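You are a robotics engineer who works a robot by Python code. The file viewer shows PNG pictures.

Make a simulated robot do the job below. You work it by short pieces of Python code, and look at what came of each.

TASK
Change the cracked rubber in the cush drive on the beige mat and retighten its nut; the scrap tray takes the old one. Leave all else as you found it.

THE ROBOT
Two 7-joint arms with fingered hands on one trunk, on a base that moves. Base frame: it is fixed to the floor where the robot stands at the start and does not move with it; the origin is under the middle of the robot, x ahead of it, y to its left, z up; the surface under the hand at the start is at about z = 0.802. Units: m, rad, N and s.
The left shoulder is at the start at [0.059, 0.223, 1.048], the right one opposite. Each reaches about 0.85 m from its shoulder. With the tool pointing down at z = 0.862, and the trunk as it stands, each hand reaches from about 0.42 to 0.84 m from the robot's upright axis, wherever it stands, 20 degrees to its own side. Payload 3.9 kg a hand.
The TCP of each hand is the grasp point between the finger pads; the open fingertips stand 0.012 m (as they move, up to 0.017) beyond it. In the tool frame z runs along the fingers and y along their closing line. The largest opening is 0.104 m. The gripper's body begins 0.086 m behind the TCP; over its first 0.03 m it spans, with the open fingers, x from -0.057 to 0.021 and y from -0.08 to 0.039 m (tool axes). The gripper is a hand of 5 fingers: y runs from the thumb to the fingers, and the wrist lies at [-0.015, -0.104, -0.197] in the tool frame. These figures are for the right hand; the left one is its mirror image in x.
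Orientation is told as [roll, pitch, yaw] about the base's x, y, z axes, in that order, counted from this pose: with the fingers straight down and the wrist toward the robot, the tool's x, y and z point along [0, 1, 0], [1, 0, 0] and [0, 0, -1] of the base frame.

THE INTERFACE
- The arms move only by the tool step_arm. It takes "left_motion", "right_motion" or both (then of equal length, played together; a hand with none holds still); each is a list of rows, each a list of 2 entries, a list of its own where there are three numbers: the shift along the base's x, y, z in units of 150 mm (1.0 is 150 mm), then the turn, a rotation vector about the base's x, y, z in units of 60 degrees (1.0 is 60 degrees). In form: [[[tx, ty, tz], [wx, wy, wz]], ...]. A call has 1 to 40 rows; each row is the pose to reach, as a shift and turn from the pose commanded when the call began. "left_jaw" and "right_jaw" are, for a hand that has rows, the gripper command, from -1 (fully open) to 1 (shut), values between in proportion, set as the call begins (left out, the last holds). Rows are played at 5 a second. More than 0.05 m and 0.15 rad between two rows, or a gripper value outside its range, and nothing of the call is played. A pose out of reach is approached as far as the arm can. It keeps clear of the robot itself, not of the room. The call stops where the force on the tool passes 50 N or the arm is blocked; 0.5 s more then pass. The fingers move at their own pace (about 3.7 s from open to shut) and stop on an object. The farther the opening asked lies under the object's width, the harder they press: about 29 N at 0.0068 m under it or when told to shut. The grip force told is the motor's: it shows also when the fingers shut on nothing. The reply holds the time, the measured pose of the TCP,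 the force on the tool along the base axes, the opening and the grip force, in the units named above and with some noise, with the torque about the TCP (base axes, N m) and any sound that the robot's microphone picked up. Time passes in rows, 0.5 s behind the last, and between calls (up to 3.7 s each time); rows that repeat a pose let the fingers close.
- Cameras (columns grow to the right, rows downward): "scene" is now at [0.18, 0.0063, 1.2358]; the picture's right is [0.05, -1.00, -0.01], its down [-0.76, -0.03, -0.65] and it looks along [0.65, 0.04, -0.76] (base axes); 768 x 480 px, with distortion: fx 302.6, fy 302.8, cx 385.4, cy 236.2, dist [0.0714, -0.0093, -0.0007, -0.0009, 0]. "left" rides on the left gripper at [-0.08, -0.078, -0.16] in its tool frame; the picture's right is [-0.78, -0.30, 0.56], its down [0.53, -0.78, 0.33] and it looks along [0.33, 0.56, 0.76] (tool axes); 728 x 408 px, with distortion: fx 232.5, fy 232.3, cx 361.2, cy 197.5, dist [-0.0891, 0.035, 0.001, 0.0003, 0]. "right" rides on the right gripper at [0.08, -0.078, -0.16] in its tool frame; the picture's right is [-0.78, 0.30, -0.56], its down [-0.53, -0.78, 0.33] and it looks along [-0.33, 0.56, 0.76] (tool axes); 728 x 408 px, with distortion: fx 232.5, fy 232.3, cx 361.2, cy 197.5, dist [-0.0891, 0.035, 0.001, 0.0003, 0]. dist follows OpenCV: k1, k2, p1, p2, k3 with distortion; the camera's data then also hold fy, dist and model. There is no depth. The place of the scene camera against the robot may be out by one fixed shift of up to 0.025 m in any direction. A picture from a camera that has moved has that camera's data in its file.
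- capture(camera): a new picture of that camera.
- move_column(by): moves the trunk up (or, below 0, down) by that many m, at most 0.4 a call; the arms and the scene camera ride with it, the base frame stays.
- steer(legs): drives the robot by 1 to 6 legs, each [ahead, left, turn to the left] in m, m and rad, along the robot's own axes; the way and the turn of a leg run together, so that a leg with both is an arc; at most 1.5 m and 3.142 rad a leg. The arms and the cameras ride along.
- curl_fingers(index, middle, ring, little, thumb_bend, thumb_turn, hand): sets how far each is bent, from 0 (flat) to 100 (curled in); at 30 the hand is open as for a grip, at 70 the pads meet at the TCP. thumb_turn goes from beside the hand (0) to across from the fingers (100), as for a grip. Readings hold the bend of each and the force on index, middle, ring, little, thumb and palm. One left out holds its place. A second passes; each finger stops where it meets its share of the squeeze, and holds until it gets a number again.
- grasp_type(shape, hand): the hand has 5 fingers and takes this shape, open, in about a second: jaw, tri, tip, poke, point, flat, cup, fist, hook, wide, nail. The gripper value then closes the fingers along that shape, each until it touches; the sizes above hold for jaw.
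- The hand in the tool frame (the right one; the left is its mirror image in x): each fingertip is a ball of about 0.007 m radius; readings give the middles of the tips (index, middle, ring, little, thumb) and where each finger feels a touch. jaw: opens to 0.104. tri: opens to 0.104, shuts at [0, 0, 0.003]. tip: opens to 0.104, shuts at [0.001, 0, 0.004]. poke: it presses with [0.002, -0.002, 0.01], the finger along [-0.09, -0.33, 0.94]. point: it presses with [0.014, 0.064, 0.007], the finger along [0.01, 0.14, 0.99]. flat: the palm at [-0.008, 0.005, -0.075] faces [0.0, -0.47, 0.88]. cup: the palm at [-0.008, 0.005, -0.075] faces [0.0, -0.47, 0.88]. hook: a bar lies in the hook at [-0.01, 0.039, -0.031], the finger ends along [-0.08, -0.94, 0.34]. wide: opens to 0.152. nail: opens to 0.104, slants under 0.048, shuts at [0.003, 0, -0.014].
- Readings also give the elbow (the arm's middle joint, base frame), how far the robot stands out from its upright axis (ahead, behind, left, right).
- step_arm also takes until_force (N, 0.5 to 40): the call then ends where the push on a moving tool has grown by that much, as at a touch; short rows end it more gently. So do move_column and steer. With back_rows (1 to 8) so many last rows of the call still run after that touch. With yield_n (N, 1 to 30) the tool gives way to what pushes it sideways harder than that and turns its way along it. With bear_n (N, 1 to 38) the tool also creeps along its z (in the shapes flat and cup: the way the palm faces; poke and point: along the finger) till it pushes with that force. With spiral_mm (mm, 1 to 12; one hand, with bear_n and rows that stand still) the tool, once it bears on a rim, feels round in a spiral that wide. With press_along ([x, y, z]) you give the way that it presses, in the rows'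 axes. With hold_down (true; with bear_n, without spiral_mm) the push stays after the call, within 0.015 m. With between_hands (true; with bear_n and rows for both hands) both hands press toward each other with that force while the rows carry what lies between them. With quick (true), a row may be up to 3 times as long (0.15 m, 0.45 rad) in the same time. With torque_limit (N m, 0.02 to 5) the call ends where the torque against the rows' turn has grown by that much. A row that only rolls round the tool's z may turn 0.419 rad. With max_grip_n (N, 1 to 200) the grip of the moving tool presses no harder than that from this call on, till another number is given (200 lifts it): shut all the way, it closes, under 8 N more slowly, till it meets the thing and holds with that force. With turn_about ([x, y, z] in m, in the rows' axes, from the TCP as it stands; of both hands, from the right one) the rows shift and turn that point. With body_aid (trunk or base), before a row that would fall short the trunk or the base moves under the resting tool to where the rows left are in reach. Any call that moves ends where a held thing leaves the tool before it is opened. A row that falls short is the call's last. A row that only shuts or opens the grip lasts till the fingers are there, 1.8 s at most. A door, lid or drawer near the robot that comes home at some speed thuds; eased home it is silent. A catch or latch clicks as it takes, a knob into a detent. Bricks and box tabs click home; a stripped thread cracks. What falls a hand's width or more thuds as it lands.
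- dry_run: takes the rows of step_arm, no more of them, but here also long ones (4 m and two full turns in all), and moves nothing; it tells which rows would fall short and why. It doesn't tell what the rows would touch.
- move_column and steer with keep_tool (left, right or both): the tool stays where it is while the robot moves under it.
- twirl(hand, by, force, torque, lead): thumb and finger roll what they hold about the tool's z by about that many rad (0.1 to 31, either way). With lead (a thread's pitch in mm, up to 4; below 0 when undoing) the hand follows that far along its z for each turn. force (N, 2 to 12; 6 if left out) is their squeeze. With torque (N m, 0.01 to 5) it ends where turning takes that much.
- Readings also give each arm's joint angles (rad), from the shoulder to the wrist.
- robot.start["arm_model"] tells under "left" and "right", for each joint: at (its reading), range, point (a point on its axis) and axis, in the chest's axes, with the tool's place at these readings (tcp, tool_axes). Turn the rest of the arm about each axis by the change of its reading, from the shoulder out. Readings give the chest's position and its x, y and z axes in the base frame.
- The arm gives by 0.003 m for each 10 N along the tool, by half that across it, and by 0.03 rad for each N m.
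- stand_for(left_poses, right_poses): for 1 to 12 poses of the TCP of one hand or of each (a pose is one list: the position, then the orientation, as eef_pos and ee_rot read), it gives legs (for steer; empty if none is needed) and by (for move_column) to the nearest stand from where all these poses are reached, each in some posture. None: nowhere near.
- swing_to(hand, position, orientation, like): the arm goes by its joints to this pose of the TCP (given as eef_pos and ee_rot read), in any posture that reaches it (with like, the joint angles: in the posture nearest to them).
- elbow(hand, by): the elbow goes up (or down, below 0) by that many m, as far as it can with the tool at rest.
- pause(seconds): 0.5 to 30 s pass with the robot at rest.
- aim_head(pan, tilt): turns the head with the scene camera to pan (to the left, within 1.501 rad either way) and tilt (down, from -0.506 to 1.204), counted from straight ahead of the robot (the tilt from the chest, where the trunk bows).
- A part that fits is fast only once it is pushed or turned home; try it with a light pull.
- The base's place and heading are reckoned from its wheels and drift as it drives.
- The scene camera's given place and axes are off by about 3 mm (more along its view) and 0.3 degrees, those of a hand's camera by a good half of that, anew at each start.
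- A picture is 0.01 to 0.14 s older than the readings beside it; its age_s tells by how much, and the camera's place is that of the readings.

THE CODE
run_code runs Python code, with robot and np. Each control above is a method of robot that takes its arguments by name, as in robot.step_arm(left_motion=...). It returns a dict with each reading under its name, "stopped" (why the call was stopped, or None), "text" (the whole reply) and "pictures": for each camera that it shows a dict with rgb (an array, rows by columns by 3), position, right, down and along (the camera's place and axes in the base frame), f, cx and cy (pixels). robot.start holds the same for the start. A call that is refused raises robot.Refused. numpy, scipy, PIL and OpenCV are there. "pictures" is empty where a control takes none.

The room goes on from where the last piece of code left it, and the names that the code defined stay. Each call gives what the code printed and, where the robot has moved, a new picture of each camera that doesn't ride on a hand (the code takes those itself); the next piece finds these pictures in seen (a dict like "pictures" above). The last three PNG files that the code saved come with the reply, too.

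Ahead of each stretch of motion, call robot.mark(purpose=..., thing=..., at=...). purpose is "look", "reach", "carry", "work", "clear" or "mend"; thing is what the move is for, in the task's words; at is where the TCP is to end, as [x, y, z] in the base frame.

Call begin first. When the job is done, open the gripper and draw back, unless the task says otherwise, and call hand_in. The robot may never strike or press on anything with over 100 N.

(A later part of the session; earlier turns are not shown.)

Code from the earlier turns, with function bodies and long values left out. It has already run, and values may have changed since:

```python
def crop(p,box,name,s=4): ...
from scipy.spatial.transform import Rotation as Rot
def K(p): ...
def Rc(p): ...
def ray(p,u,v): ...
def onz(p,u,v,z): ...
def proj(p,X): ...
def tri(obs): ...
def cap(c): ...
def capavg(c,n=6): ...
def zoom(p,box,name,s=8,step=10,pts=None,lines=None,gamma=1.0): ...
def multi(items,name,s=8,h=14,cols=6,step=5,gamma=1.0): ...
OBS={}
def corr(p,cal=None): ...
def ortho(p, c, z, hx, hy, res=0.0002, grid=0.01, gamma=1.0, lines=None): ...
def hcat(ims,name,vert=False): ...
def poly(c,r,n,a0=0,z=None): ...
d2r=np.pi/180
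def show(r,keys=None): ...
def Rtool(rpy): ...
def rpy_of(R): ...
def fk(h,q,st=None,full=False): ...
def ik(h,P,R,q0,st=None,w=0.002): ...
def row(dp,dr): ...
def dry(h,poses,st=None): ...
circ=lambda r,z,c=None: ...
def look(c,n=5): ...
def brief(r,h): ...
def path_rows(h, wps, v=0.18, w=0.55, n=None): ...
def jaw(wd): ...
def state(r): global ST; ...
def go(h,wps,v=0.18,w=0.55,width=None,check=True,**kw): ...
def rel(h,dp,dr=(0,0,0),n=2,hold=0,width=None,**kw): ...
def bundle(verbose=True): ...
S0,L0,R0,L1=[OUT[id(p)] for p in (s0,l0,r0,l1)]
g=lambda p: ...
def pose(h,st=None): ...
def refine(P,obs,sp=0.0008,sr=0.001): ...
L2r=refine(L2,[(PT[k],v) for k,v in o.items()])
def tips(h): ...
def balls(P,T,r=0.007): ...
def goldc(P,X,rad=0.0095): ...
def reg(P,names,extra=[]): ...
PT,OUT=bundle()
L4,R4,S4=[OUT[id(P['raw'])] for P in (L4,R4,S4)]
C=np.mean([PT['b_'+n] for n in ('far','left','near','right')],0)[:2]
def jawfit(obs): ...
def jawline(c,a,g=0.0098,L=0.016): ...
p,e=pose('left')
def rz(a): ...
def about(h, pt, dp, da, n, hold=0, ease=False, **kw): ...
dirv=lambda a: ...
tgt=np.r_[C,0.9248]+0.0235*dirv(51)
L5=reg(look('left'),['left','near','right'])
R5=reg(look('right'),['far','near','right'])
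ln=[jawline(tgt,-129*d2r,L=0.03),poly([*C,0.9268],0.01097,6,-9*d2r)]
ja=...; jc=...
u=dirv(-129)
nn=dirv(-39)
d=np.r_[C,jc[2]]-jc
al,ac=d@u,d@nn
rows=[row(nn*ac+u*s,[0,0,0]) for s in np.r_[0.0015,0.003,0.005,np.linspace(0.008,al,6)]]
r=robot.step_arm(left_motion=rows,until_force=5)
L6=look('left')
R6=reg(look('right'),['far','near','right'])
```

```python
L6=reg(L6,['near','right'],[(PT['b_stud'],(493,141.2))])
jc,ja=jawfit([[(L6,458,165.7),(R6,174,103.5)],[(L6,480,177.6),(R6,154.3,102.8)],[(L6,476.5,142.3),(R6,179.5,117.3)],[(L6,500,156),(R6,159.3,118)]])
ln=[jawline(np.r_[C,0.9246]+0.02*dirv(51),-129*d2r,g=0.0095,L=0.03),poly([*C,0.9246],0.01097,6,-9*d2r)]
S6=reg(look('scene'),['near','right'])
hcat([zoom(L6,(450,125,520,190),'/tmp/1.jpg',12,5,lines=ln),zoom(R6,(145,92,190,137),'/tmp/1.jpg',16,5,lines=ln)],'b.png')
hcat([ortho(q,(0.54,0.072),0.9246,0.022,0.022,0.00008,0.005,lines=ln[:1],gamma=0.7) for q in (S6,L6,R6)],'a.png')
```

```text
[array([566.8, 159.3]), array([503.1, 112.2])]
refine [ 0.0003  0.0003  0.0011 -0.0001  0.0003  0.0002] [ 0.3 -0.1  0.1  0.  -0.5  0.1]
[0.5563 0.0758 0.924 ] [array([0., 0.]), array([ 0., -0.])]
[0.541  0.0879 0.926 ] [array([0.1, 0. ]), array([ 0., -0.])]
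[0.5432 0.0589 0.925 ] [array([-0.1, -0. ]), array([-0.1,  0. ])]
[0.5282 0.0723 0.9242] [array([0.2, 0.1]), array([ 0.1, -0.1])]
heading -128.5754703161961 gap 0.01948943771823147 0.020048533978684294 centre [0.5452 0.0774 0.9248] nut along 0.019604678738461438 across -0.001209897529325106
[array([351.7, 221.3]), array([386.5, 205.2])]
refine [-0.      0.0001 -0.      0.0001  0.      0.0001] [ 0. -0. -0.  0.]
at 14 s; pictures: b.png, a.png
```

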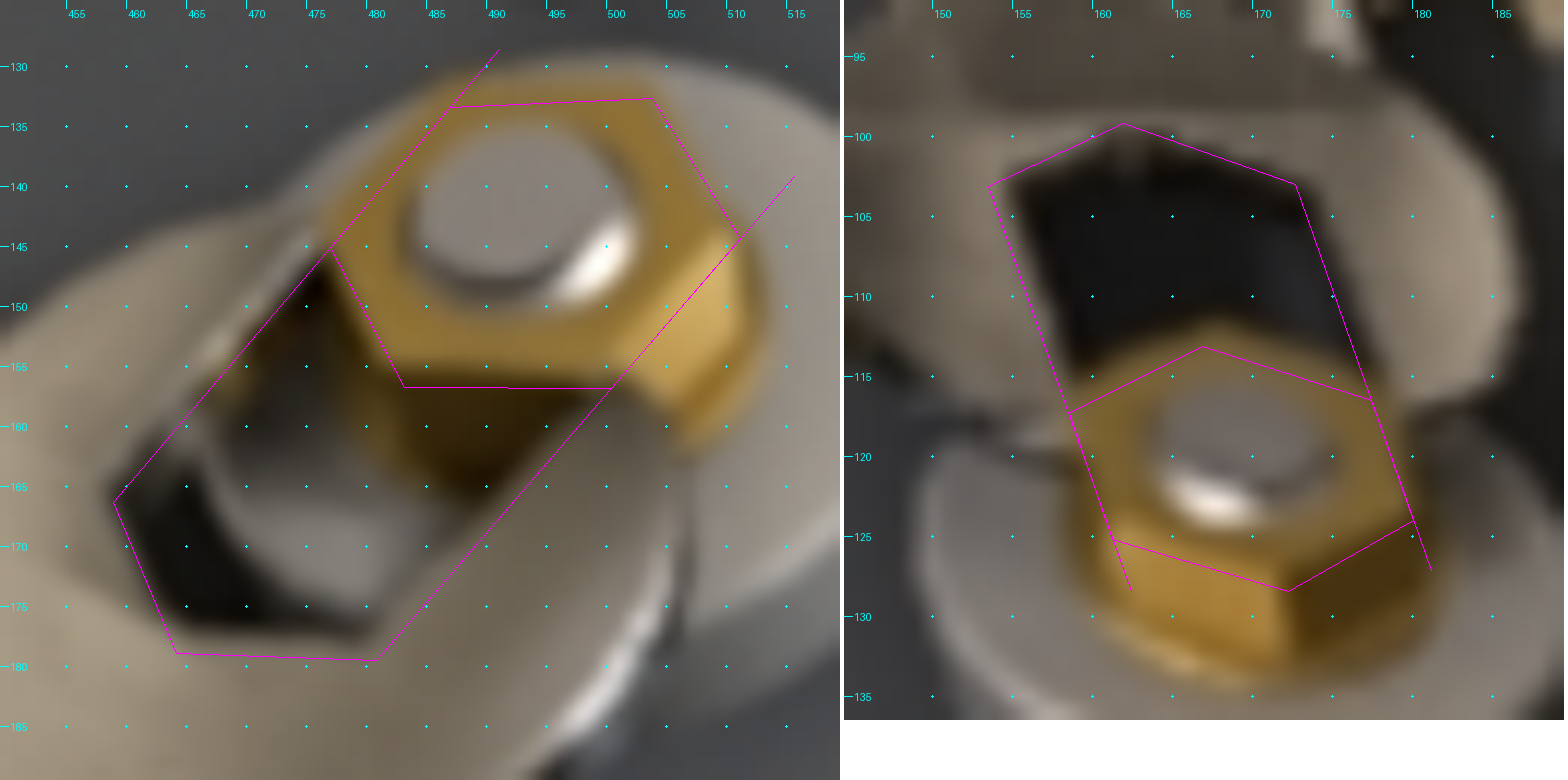

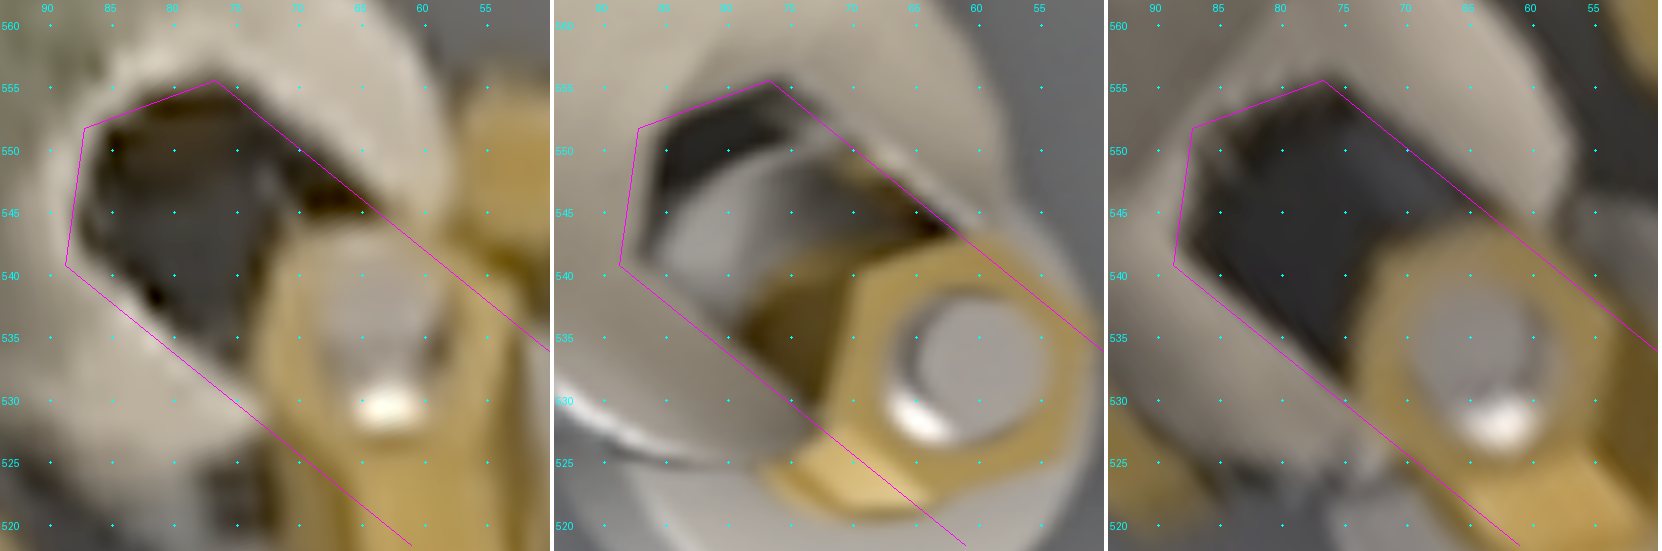

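```python
rows=[row(nn*-0.00105+u*s,[0,0,0]) for s in np.r_[-0.0003,0.0005,0.002,np.linspace(0.005,0.019,5)]]
r=robot.step_arm(left_motion=rows,until_force=6); brief(r,'left'); state(r)
L6=look('left');R6=reg(look('right'),['far','near','right'])
hcat([zoom(L6,(425,115,520,205),'/tmp/1.jpg',9,5),zoom(R6,(135,80,200,145),'/tmp/1.jpg',11,5)],'b.png')
```

```text
t 15.6 left pos [0.6234, 0.1356, 0.9238] rot [0.17, 0.29, -58.79] F [0.5, 0.3, -2.5] M [0.02, -0.01, -0.02] w 0.0103 g 28.9 ff [16.3, 6.9, 3.6, 0.1, 26.7, 0.0] stop stopped in row 6 (left hand): the force on the tool changed by as much as was asked; the commanded pose now lies on the row's line, as far along as the tool got
    {'left_touch': [[-0.0045, 0.0085, 0.0043], [0.0106, 0.0071, 0.003], [0.028, 0.0065, 0.0014], None, [0.002, -0.0122, 0.0027]], "left joints allow a turn about the tool's z of": [1.047, -2.967], 'stopped in row 6 (left hand)': "the force on the tool changed by as much as was asked; the commanded pose now lies on the row's line, as far along as the tool got"}
[array([198.8, 115. ]), array([138.4, 148.9]), array([198.7, 153.1])]
refine [-0.0001  0.0004 -0.0002  0.0002  0.      0.0006] [-0.4 -0.1  0.2  0.1  0.1 -0.1]
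at 16 s; pictures: scene, b.png
```

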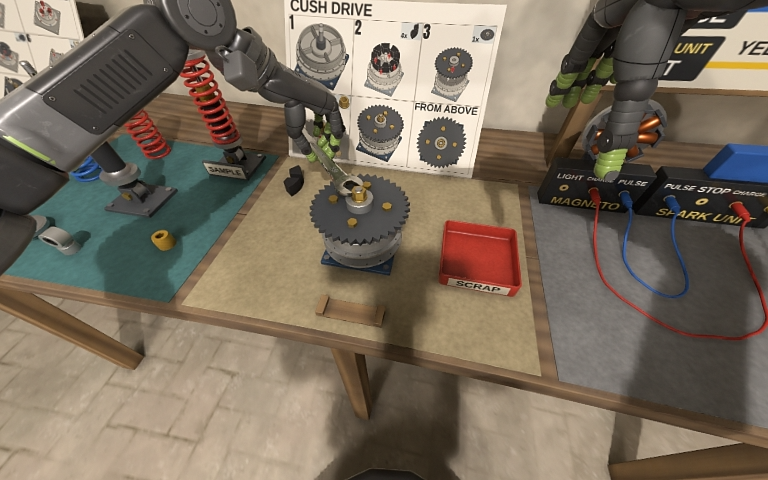

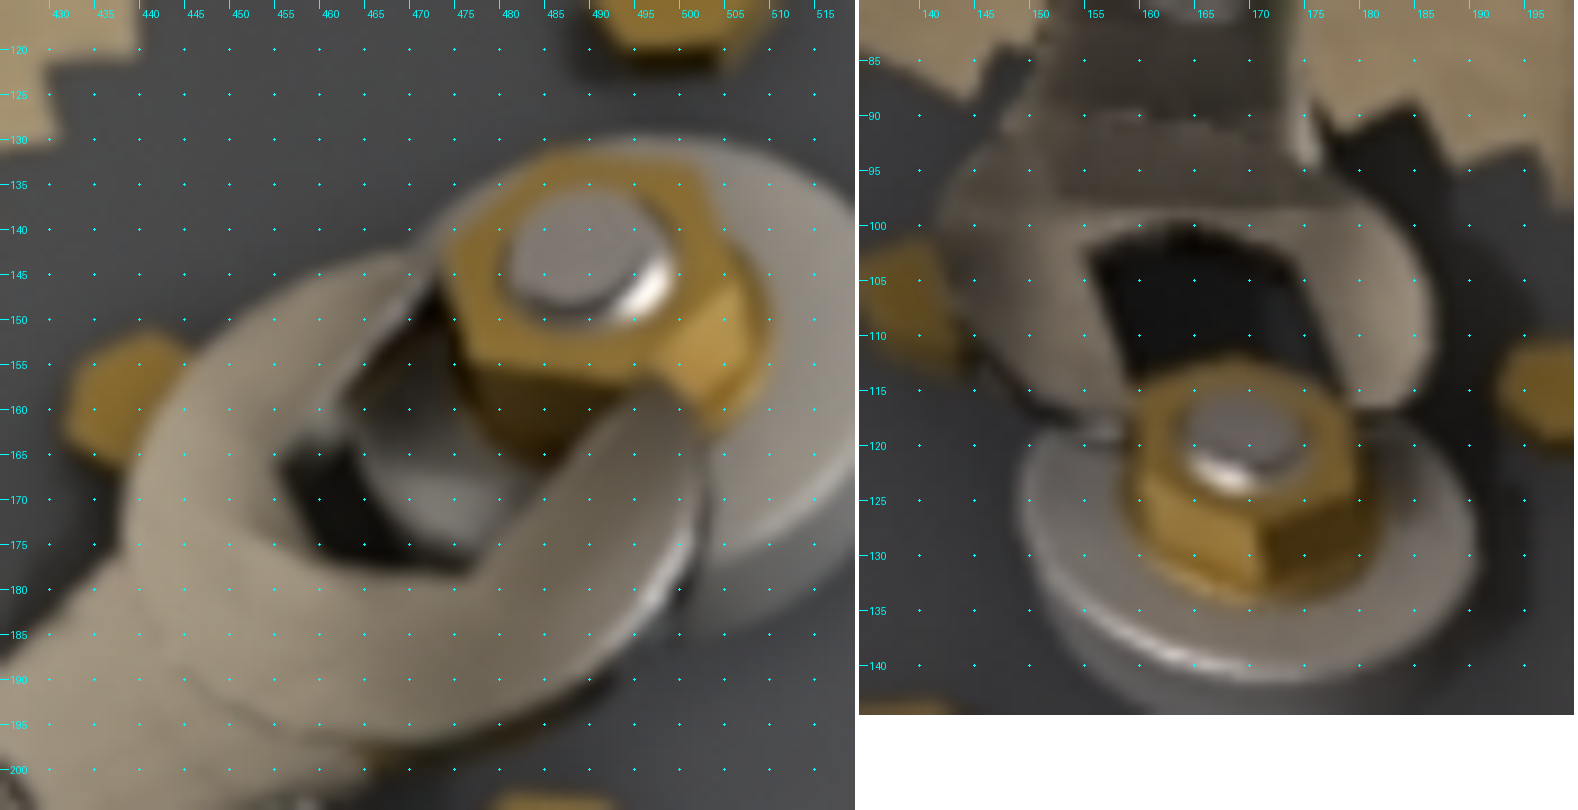

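```python
L6=reg(L6,['near','right'],[(PT['b_stud'],(489.3,141.7))]);S6=reg(look('scene'),['near','right'])
ln=[jawline(np.r_[C,0.9246]+0.02*dirv(51),-129*d2r,g=0.0095,L=0.03),poly([*C,0.9246],0.01097,6,-9*d2r)]
hcat([ortho(q,(0.54,0.072),0.9246,0.022,0.022,0.00008,0.005,lines=ln[:1],gamma=0.7) for q in (S6,L6,R6)],'a.png')
hcat([ortho(q,C,0.9268,0.016,0.016,0.00008,0.005,lines=ln[1:],gamma=0.8) for q in (L5,L6,R5,R6)],'b.png')
print(r['text'])
```

```text
[array([563.3, 159.8]), array([500.5, 112.7])]
refine [ 0.     -0.0005  0.0009 -0.0005  0.0002  0.0005] [ 0.2 -0.2 -0.2 -0.  -0.1  0.2]
[array([351.7, 221.2]), array([386.5, 205.3])]
refine [-0.      0.     -0.0001 -0.      0.0001  0.0001] [ 0.1  0.1 -0.1 -0. ]
time_s: 15.6
left_eef_pos: [0.6234, 0.1356, 0.9238]
left_ee_rot: [0.003, 0.005, -1.026]
left_force: [0.5, 0.3, -2.5]
left_moment: [0.02, -0.01, -0.02]
left_width: 0.0103
left_gripper_force: 28.9
left_shape: jaw
left_bend: [66.0, 67.0, 68.0, 70.0, 64.0, 100.0]
left_finger forces: [16.3, 6.9, 3.6, 0.1, 26.7, 0.0]
left_fingertips: [[-0.0045, 0.0131, 0.0043], [0.0114, 0.0118, 0.0032], [0.0268, 0.0111, -0.0004], [0.0435, 0.0093, -0.0113], [0.001, -0.0152, 0.0039]]
left_touch: [[-0.0045, 0.0085, 0.0043], [0.0106, 0.0071, 0.003], [0.028, 0.0065, 0.0014], -, [0.002, -0.0122, 0.0027]]
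left_joint angles: [1.632, 0.586, -1.115, 1.299, 1.588, -1.316, -0.363]
left_elbow: [0.3393, 0.3919, 1.0252]
right_eef_pos: [0.4581, -0.1611, 1.0711]
right_ee_rot: [-0.001, 0.003, 0.0]
right_force: [-0.1, 0.5, 0.0]
right_moment: [0.02, -0.02, -0.01]
right_width: 0.1038
right_gripper_force: 0.1
right_shape: jaw
right_bend: [30.0, 30.0, 30.0, 30.0, 30.0, 97.0]
right_finger forces: [0.0, 0.0, 0.1, 0.0, 0.0, 0.1]
right_fingertips: [[0.0063, 0.0576, 0.0029], [-0.0107, 0.0597, 0.004], [-0.0285, 0.0589, 0.0004], [-0.0428, 0.0565, -0.0189], [-0.0003, -0.059, 0.0024]]
right_joint angles: [1.864, 0.684, -0.906, 2.019, -1.824, 2.011, -2.0]
right_elbow: [0.3197, -0.4189, 1.0913]
left joints allow a turn about the tool's z of: [1.047, -2.967]
trunk travel left (down, up): [-0.172, 0.22]
robot x, y, heading: [-0.0012, -0.0012, -0.0]
stands out: [0.69, 0.424, 0.468, 0.495]
chest position: [0.0234, -0.0008, 1.054]
chest axes: [[0.9848, -0.0003, -0.1739], [0.0003, 1.0, 0.0001], [0.1739, -0.0001, 0.9848]]
head pan, tilt: [0.051, 0.684]
stopped in row 6 (left hand): the force on the tool changed by as much as was asked; the commanded pose now lies on the row's line, as far along as the tool got
at 16 s; pictures: a.png, b.png
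```

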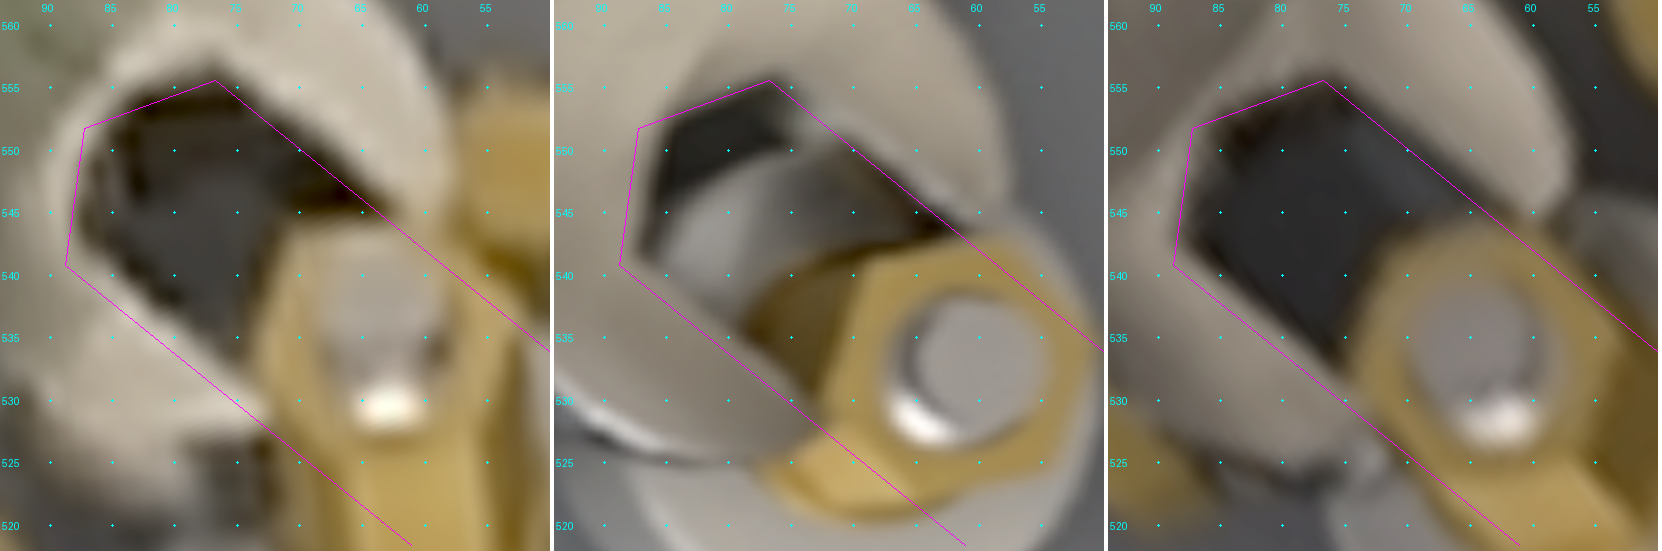

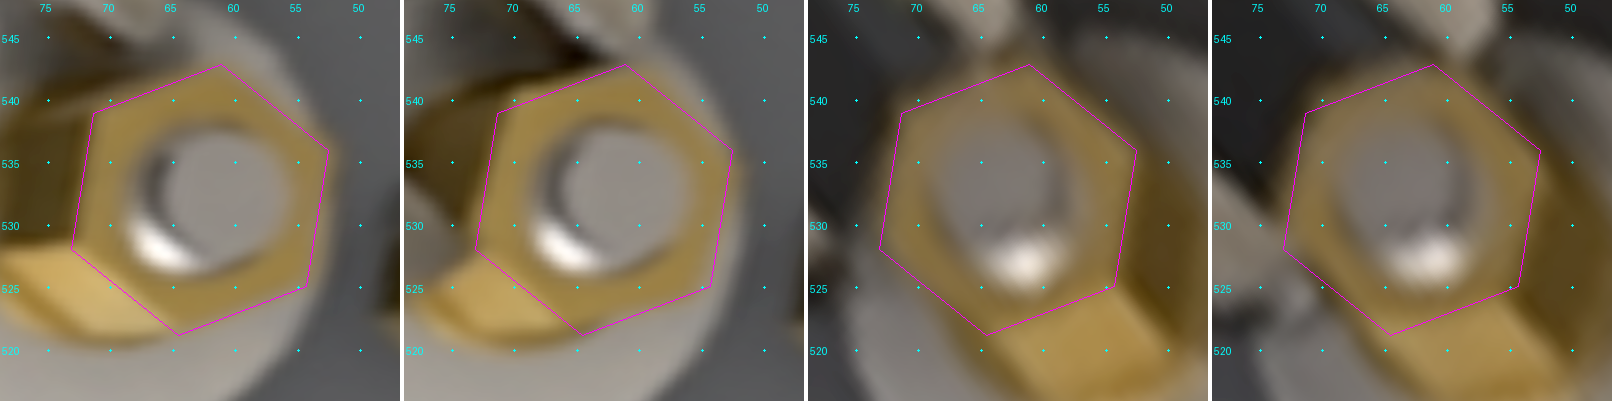

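```python
Z=row([0,0,0],[0,0,0])
r=robot.step_arm(left_motion=[Z]*6,bear_n=5,press_along=list(map(float,dirv(-133))),hold_down=True); brief(r,'left'); state(r)
L7=look('left');R7=reg(look('right'),['far','near','right']);S7=reg(look('scene'),['near','right']);L7=reg(L7,['near','right'])
hcat([ortho(q,(0.54,0.072),0.9246,0.022,0.022,0.00008,0.005,lines=ln[:1],gamma=0.7) for q in (S7,L7,R7)],'a.png')
hcat([zoom(L7,(425,115,520,205),'/tmp/1.jpg',9,5),zoom(R7,(135,80,200,145),'/tmp/1.jpg',11,5)],'b.png')
```

```text
t 16.9 left pos [0.6234, 0.1347, 0.9251] rot [0.06, -0.29, -58.79] F [3.4, 2.8, -2.3] M [0.01, -0.04, -0.03] w 0.0103 g 29.2 ff [16.3, 6.8, 3.5, 0.0, 26.7, 0.0] stop None
    {'left_mean force': [2.4, 2.32, -1.23], 'left_still pressing with': 5, 'left_touch': [[-0.0049, 0.009, 0.0034], [0.0102, 0.0067, 0.0027], [0.0274, 0.006, 0.0009], None, [0.0018, -0.0115, 0.0033]], 'right_mean force': [0.13, 0.02, -0.06], "left joints allow a turn about the tool's z of": [1.047, -2.967]}
[array([199.3, 115.3]), array([138.8, 149.4]), array([199.2, 153.6])]
refine [ 0.0007 -0.0001 -0.0002 -0.0002 -0.0005  0.0002] [-0.4  0.   0.3  0.   0.1 -0.1]
[array([352.1, 221.4]), array([387. , 205.5])]
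refine [ 0.      0.0001 -0.      0.      0.      0.0001] [ 0.1  0.  -0.1 -0. ]
[array([561. , 160.7]), array([498.9, 113.8])]
refine [-0.0005  0.      0.0004 -0.      0.0003  0.0003] [ 0.2 -0.1 -0.3  0.1]
at 17 s; pictures: scene, a.png, b.png
```

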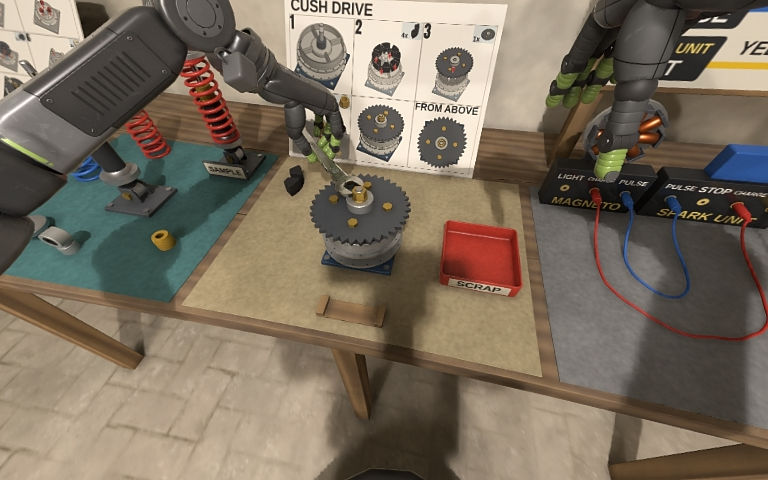

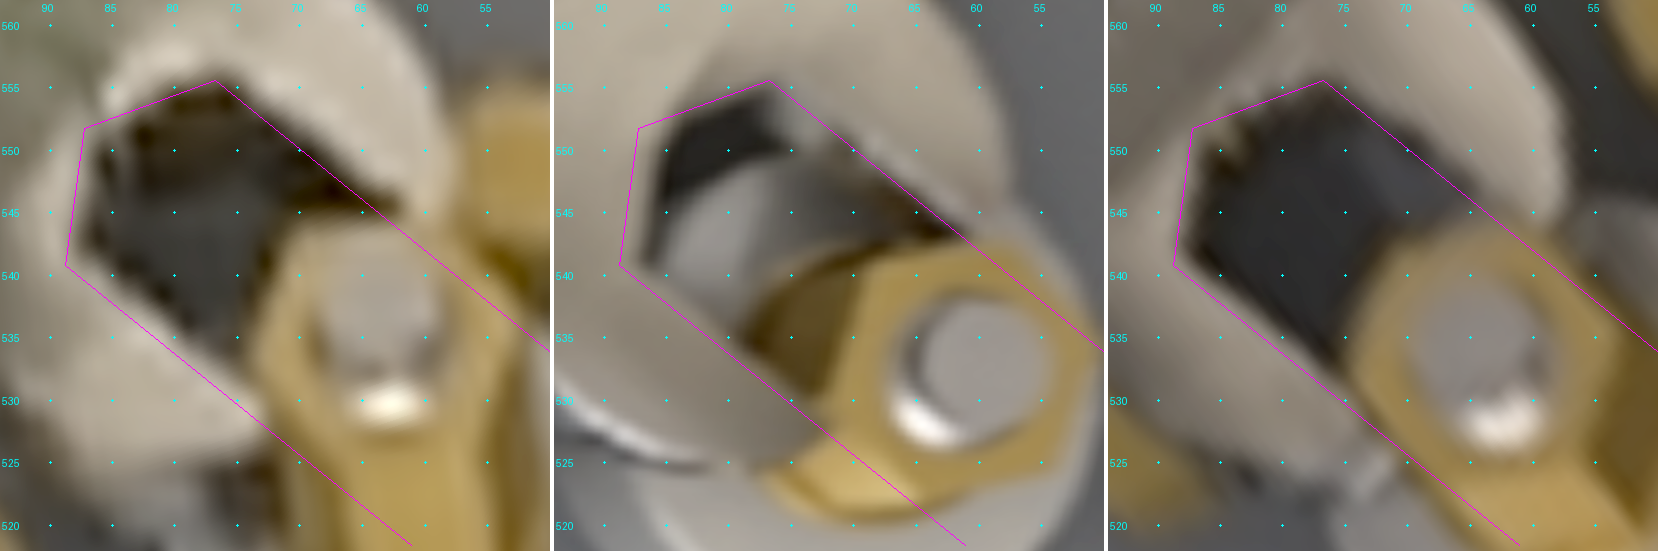

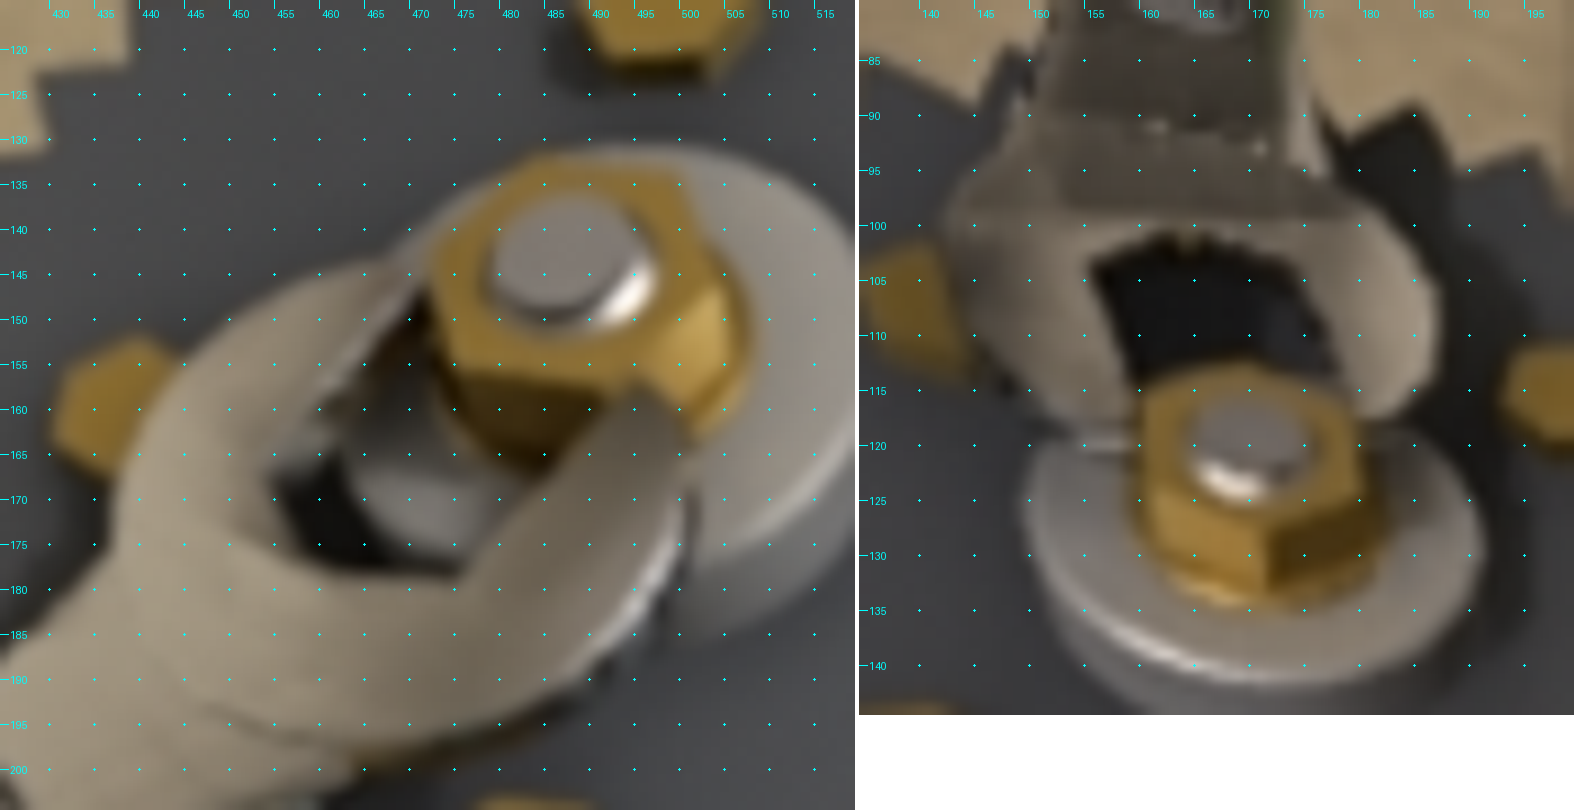

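```python
def enh(P,lo,hi):
    q=dict(P); q['rgb']=(np.clip((P['rgb'].astype(float)-lo)/(hi-lo),0,1)*255).astype(np.uint8); return q
for P,c in ((L7,'left'),(R7,'right'),(S7,'scene')): P['rgb']=capavg(c,20)['rgb']
hcat([ortho(enh(q,20,200),(0.556,0.084),0.9246,0.036,0.036,0.00013,0.01) for q in (S7,L7,R7)],'a.png')
hcat([ortho(enh(q,20,200),(0.383,-0.02),0.8203,0.036,0.036,0.00013,0.01) for q in (S0,L2r,R0)],'b.png')
crop(R7,(0,0,728,408),'r.png',2)
```

```text
at 17 s; pictures: a.png, b.png, r.png
```

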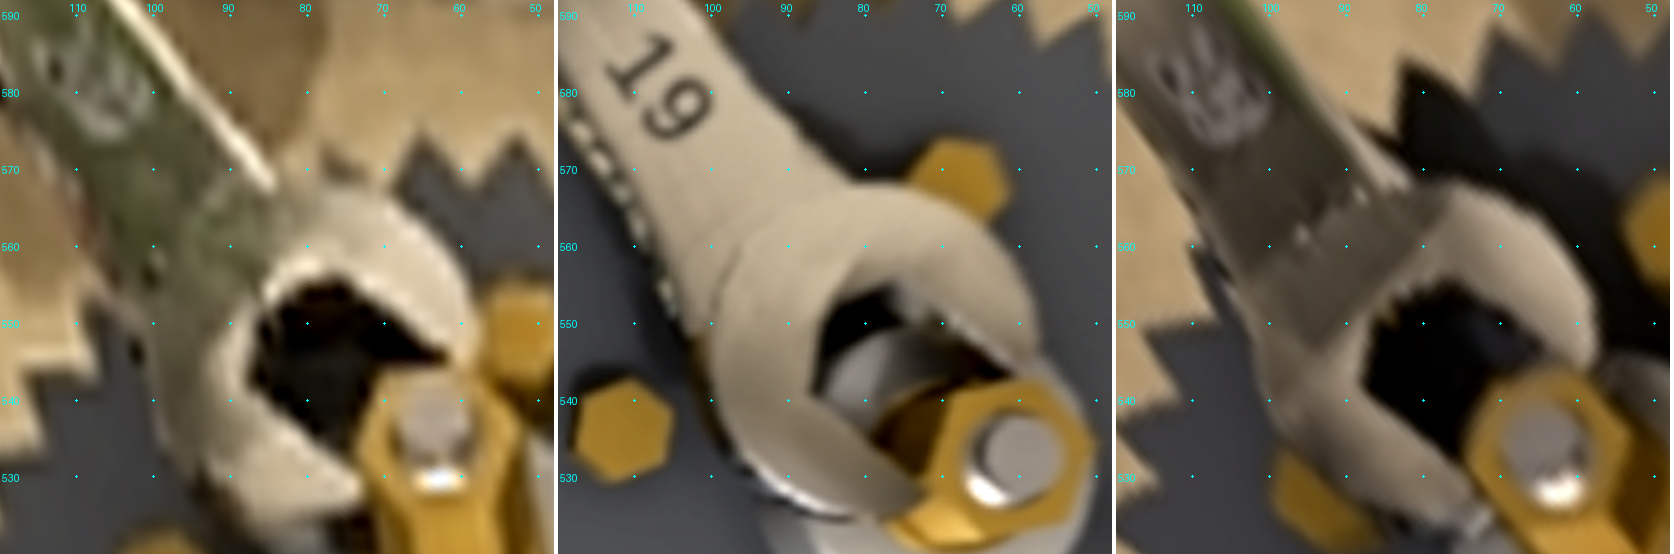

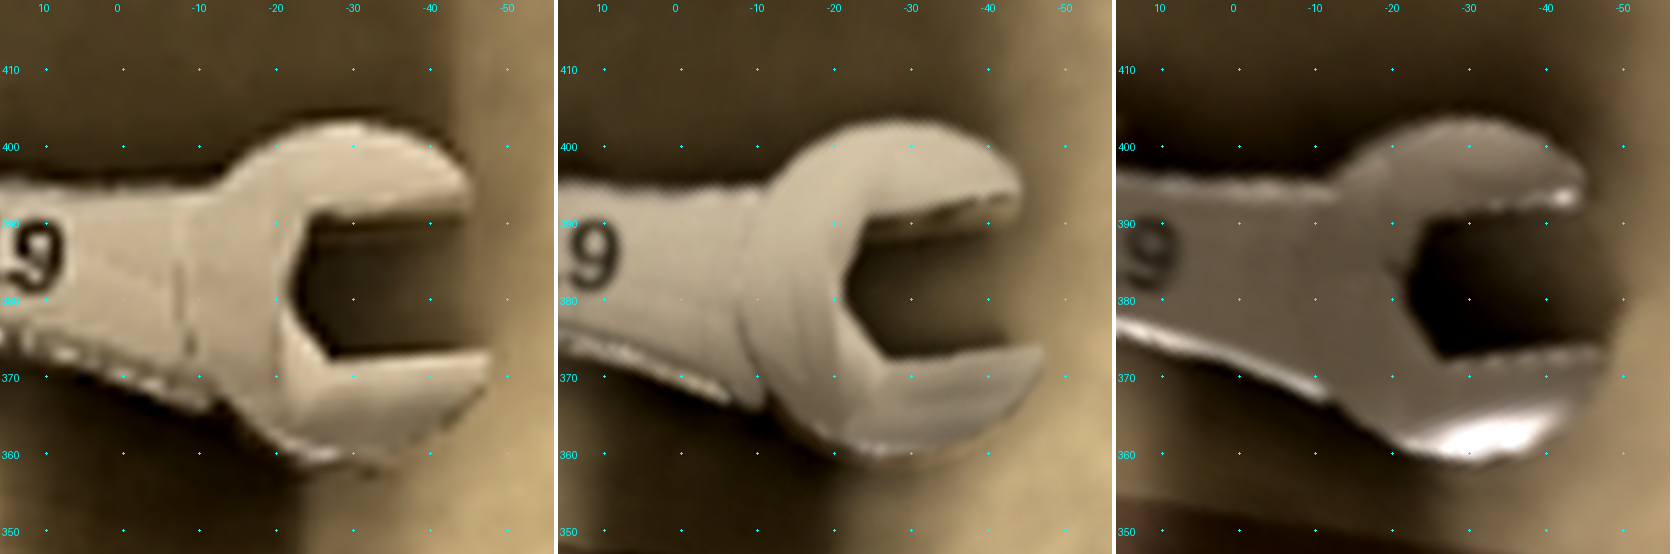

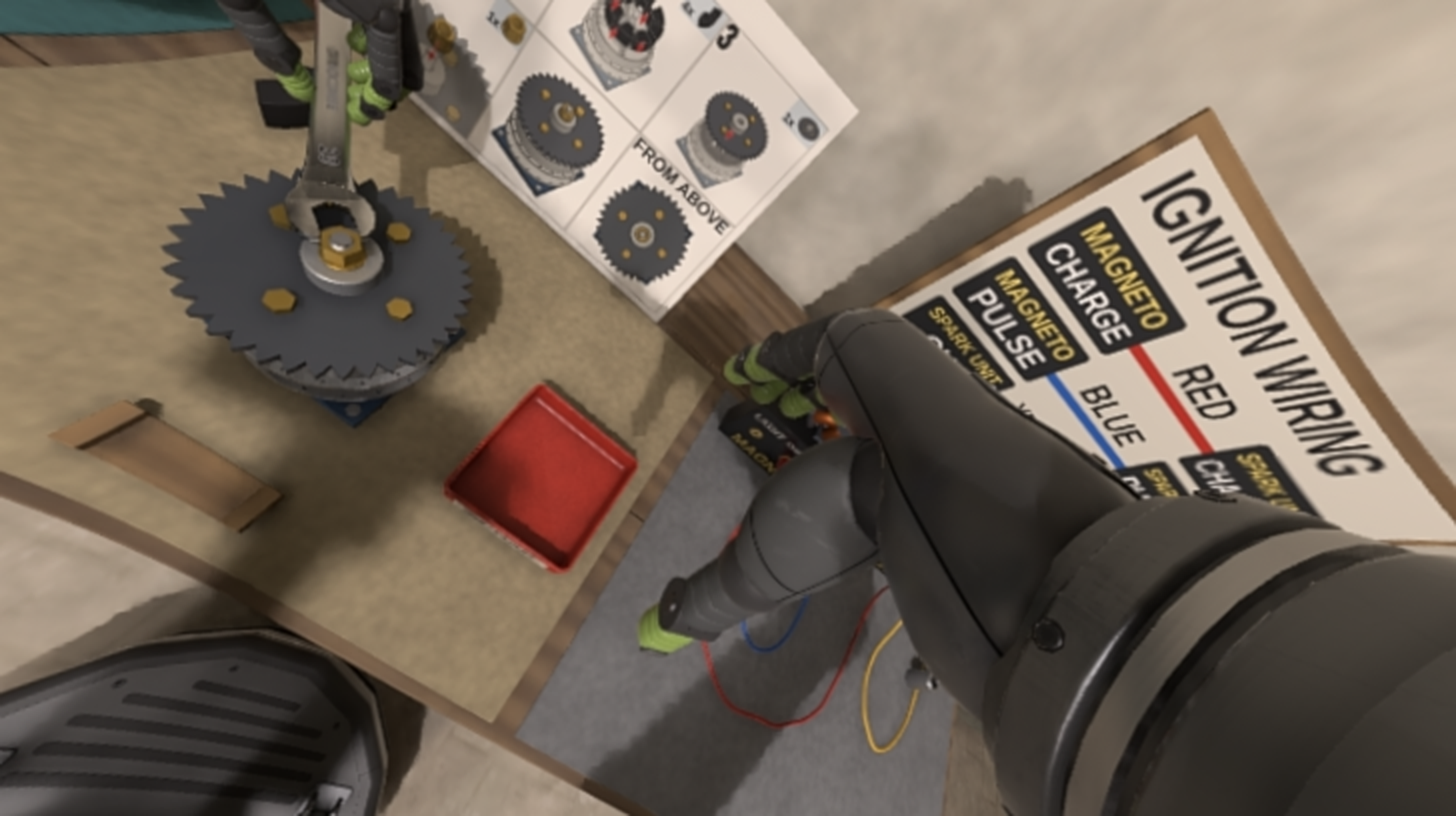

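```python
def rows_about(h,pt,steps):
    # steps: (shift of the point, rotvec in deg)
    p,e=pose(h); off=np.array(pt)-p
    return [row(np.array(dp)+off-Rot.from_rotvec(np.array(w)*d2r).apply(off),np.array(w)*d2r) for dp,w in steps]
def play(h,rows,width=None,**kw):
    a={h+'_motion':rows}
    if width is not None: a[h+'_jaw']=jaw(width)
    r=robot.step_arm(**a,**kw); brief(r,h); state(r); return r
robot.mark(purpose='mend',thing='nut',at=[0.606,0.134,0.924])
C3=np.r_[C,0.922]; w=np.array([0,0,-10.5])+2.0*dirv(-145); b=-0.004*dirv(-139)
r=play('left',rows_about('left',C3,[(b*0.8,w*0),(b,w*0.25),(b,w*0.6),(b,w*0.9),(b,w)]))
def three(bl=('near','right'),br=('far','near','right')):
    return reg(look('scene',8),['near','right']),reg(look('left',8),bl),reg(look('right',8),br)
S8,L8,R8=three()
def jv(Ps,na,dist,name='a.png',z=0.9246):
    c=np.r_[C,z]+dist*dirv(na); ln=[jawline(c,(na-180)*d2r,g=0.0095,L=0.03)]
    hcat([ortho(q,np.r_[C,0]+0.5*dist*dirv(na),z,0.024,0.024,0.00009,0.005,lines=ln+[[onz(q,*uv,z) for uv in proj(q,poly([*C,0.9268],0.01097,6,na*d2r))]],gamma=0.7) for q in Ps],name)
jv((S8,L8,R8),41,0.023)
```

```text
t 18.3 left pos [0.6353, 0.1163, 0.9252] rot [0.0, -1.95, -69.33] F [0.3, 0.5, -2.4] M [0.03, -0.05, -0.02] w 0.0103 g 29.2 ff [16.0, 6.6, 3.6, 0.0, 26.7, 0.0] stop None
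    {'left_touch': [[-0.0052, 0.0096, 0.0044], [0.0098, 0.0063, 0.003], [0.0269, 0.0059, 0.0011], None, [0.0009, -0.0114, 0.0031]], "left joints allow a turn about the tool's z of": [0.698, -2.967]}
[array([351.7, 221.3]), array([386.5, 205.3])]
refine [ 0.     -0.     -0.0001 -0.      0.      0.    ] [ 0.1  0.  -0.1 -0. ]
[array([563.4, 150.5]), array([490.8, 116.8])]
refine [-0.0008 -0.0004  0.0006 -0.0002  0.0005  0.0002] [ 0.2 -0.2 -0.1  0.2]
[array([199.3, 115.2]), array([138.3, 149. ]), array([198.7, 153.2])]
refine [ 0.0005 -0.     -0.0002 -0.0001 -0.0005  0.0007] [-0.7 -0.2  0.4  0.1  0.3 -0. ]
at 18 s; pictures: scene, a.png
```

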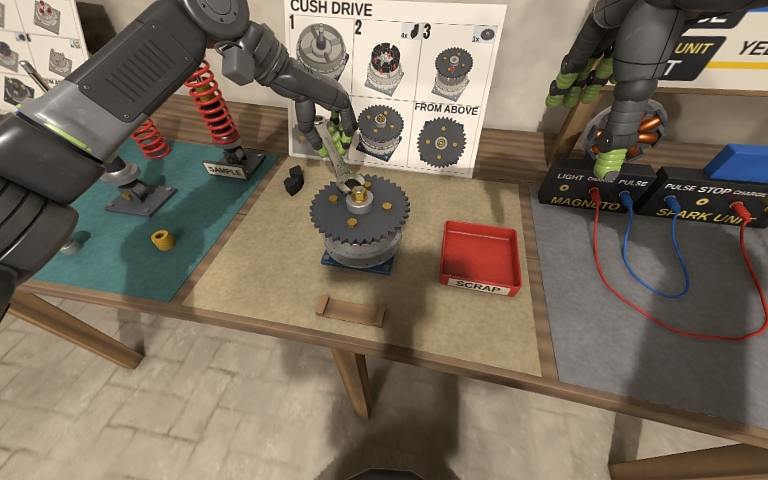

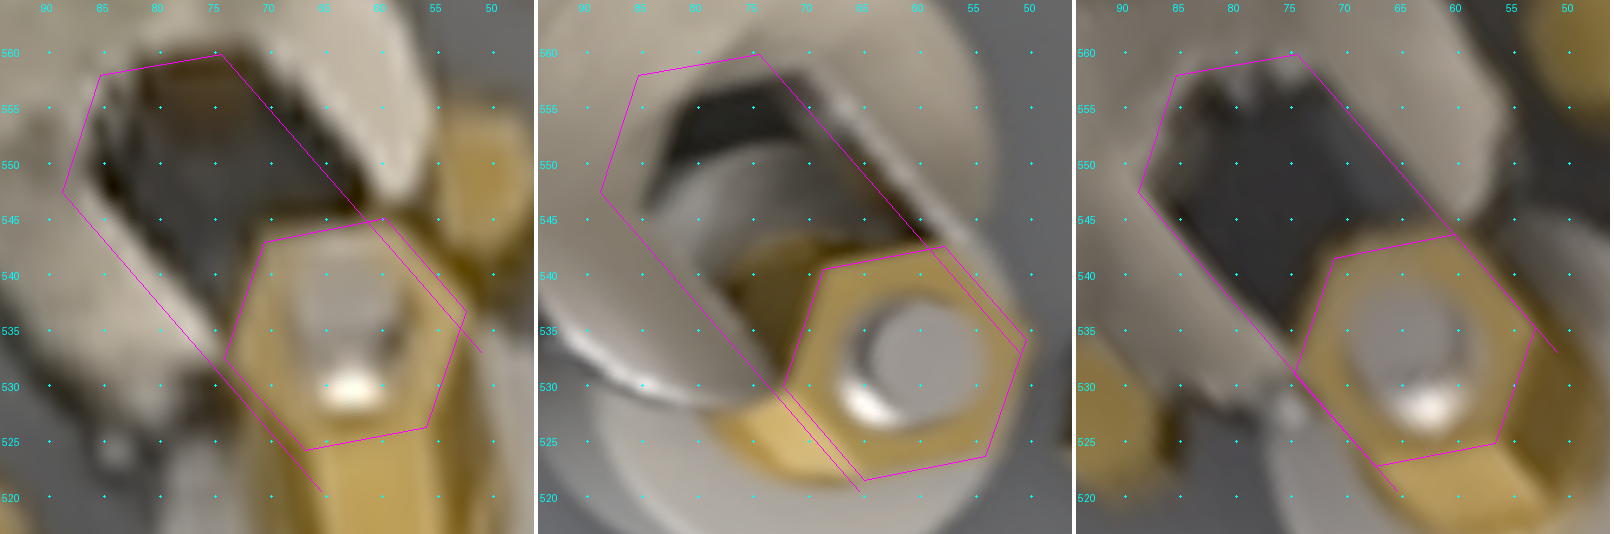

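```python
u=dirv(-139);nn=dirv(-49)
robot.mark(purpose='work',thing='nut',at=list(pose('left')[0]+0.021*u))
o=-0.0004*nn+np.array([0,0,-0.0015])
r=play('left',[row(o,[0,0,0])]*9,bear_n=4,press_along=list(map(float,u)))
S8,L8,R8=three(br=('near','right'))
jv((S8,L8,R8),41,0.005,z=0.925)
```

```text
t 20.4 left pos [0.6266, 0.1089, 0.9231] rot [-0.06, -1.83, -69.33] F [-0.3, 0.0, -1.9] M [-0.01, -0.02, -0.07] w 0.0102 g 29.1 ff [16.0, 6.5, 3.1, 0.0, 26.3, 0.0] stop None
    {'left_mean force': [-0.22, 0.31, -1.64], 'left_touch': [[-0.0041, 0.0092, 0.0037], [0.0105, 0.007, 0.0028], [0.0268, 0.0057, 0.0022], None, [0.0012, -0.0118, 0.0028]], 'right_mean force': [0.06, 0.01, -0.05], "left joints allow a turn about the tool's z of": [0.698, -3.142]}
[array([351.7, 221.2]), array([386.6, 205.3])]
refine [ 0.     -0.     -0.0001 -0.      0.      0.    ] [ 0.1  0.  -0.1 -0. ]
[array([551.1, 163.3]), array([481.1, 126.9])]
refine [-0.0011 -0.0001  0.0006 -0.0001  0.0005  0.0002] [ 0.2 -0.2 -0.2  0.2]
[array([138.4, 148.9]), array([198.7, 153.2])]
refine [ 0.0004 -0.0004  0.     -0.0003 -0.0003 -0.0002] [ 0.   0.1  0.  -0.1]
at 20 s; pictures: scene, a.png
```

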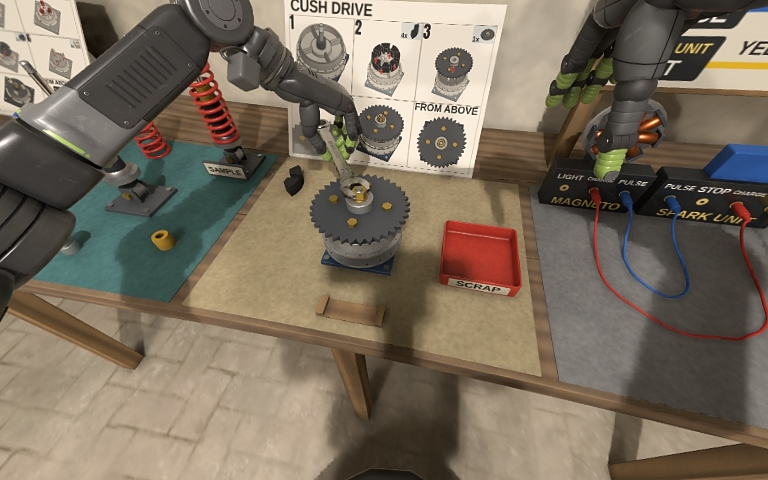

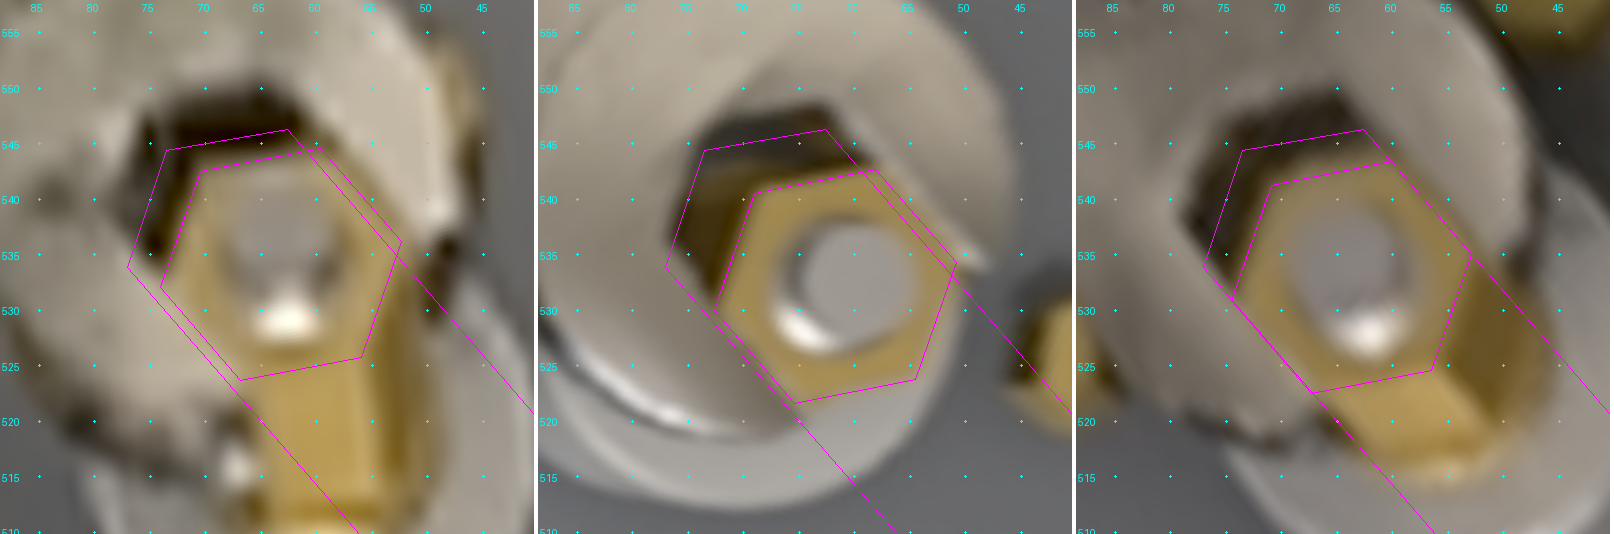

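```python
p,e=pose('left'); d=0.007*u+np.array([0,0,-0.001])
pt=C3-d
steps=[(d*s,[0,0,0]) for s in (0.4,0.8,1)]+[(d,[0,0,a]) for a in np.arange(2,27,2.4)]
r=play('left',rows_about('left',pt,steps),until_force=4)
S8,L8,R8=three(br=('near','right'))
jv((S8,L8,R8),41+(pose('left')[1][2]-e[2])/d2r,0.0,z=0.925)
```

```text
t 23.7 left pos [0.5953, 0.1391, 0.9225] rot [-0.11, -2.06, -43.54] F [0.4, 1.3, -1.6] M [0.02, -0.03, -0.1] w 0.0102 g 29.2 ff [16.0, 6.4, 3.1, 0.0, 26.4, 0.0] stop None
    {'left_touch': [[-0.0047, 0.0083, 0.0042], [0.0098, 0.0076, 0.0029], [0.0271, 0.0055, 0.0022], None, [0.0013, -0.0124, 0.0036]], "left joints allow a turn about the tool's z of": [1.571, -2.967]}
[array([352.2, 221.4]), array([386.9, 205.1])]
refine [-0.      0.0001 -0.0001  0.0001  0.0001 -0.    ] [-0.  -0.1  0.   0.2]
[array([540.6, 195.2]), array([500. , 131.3])]
refine [ 0.0003 -0.0006  0.0006 -0.0004 -0.0002 -0.0003] [-0.1  0.1  0.1 -0.2]
[array([138.9, 149.3]), array([199.3, 153.2])]
refine [ 0.     -0.     -0.0001 -0.      0.     -0.0001] [ 0.1 -0.1 -0.1  0.1]
at 24 s; pictures: scene, a.png
```

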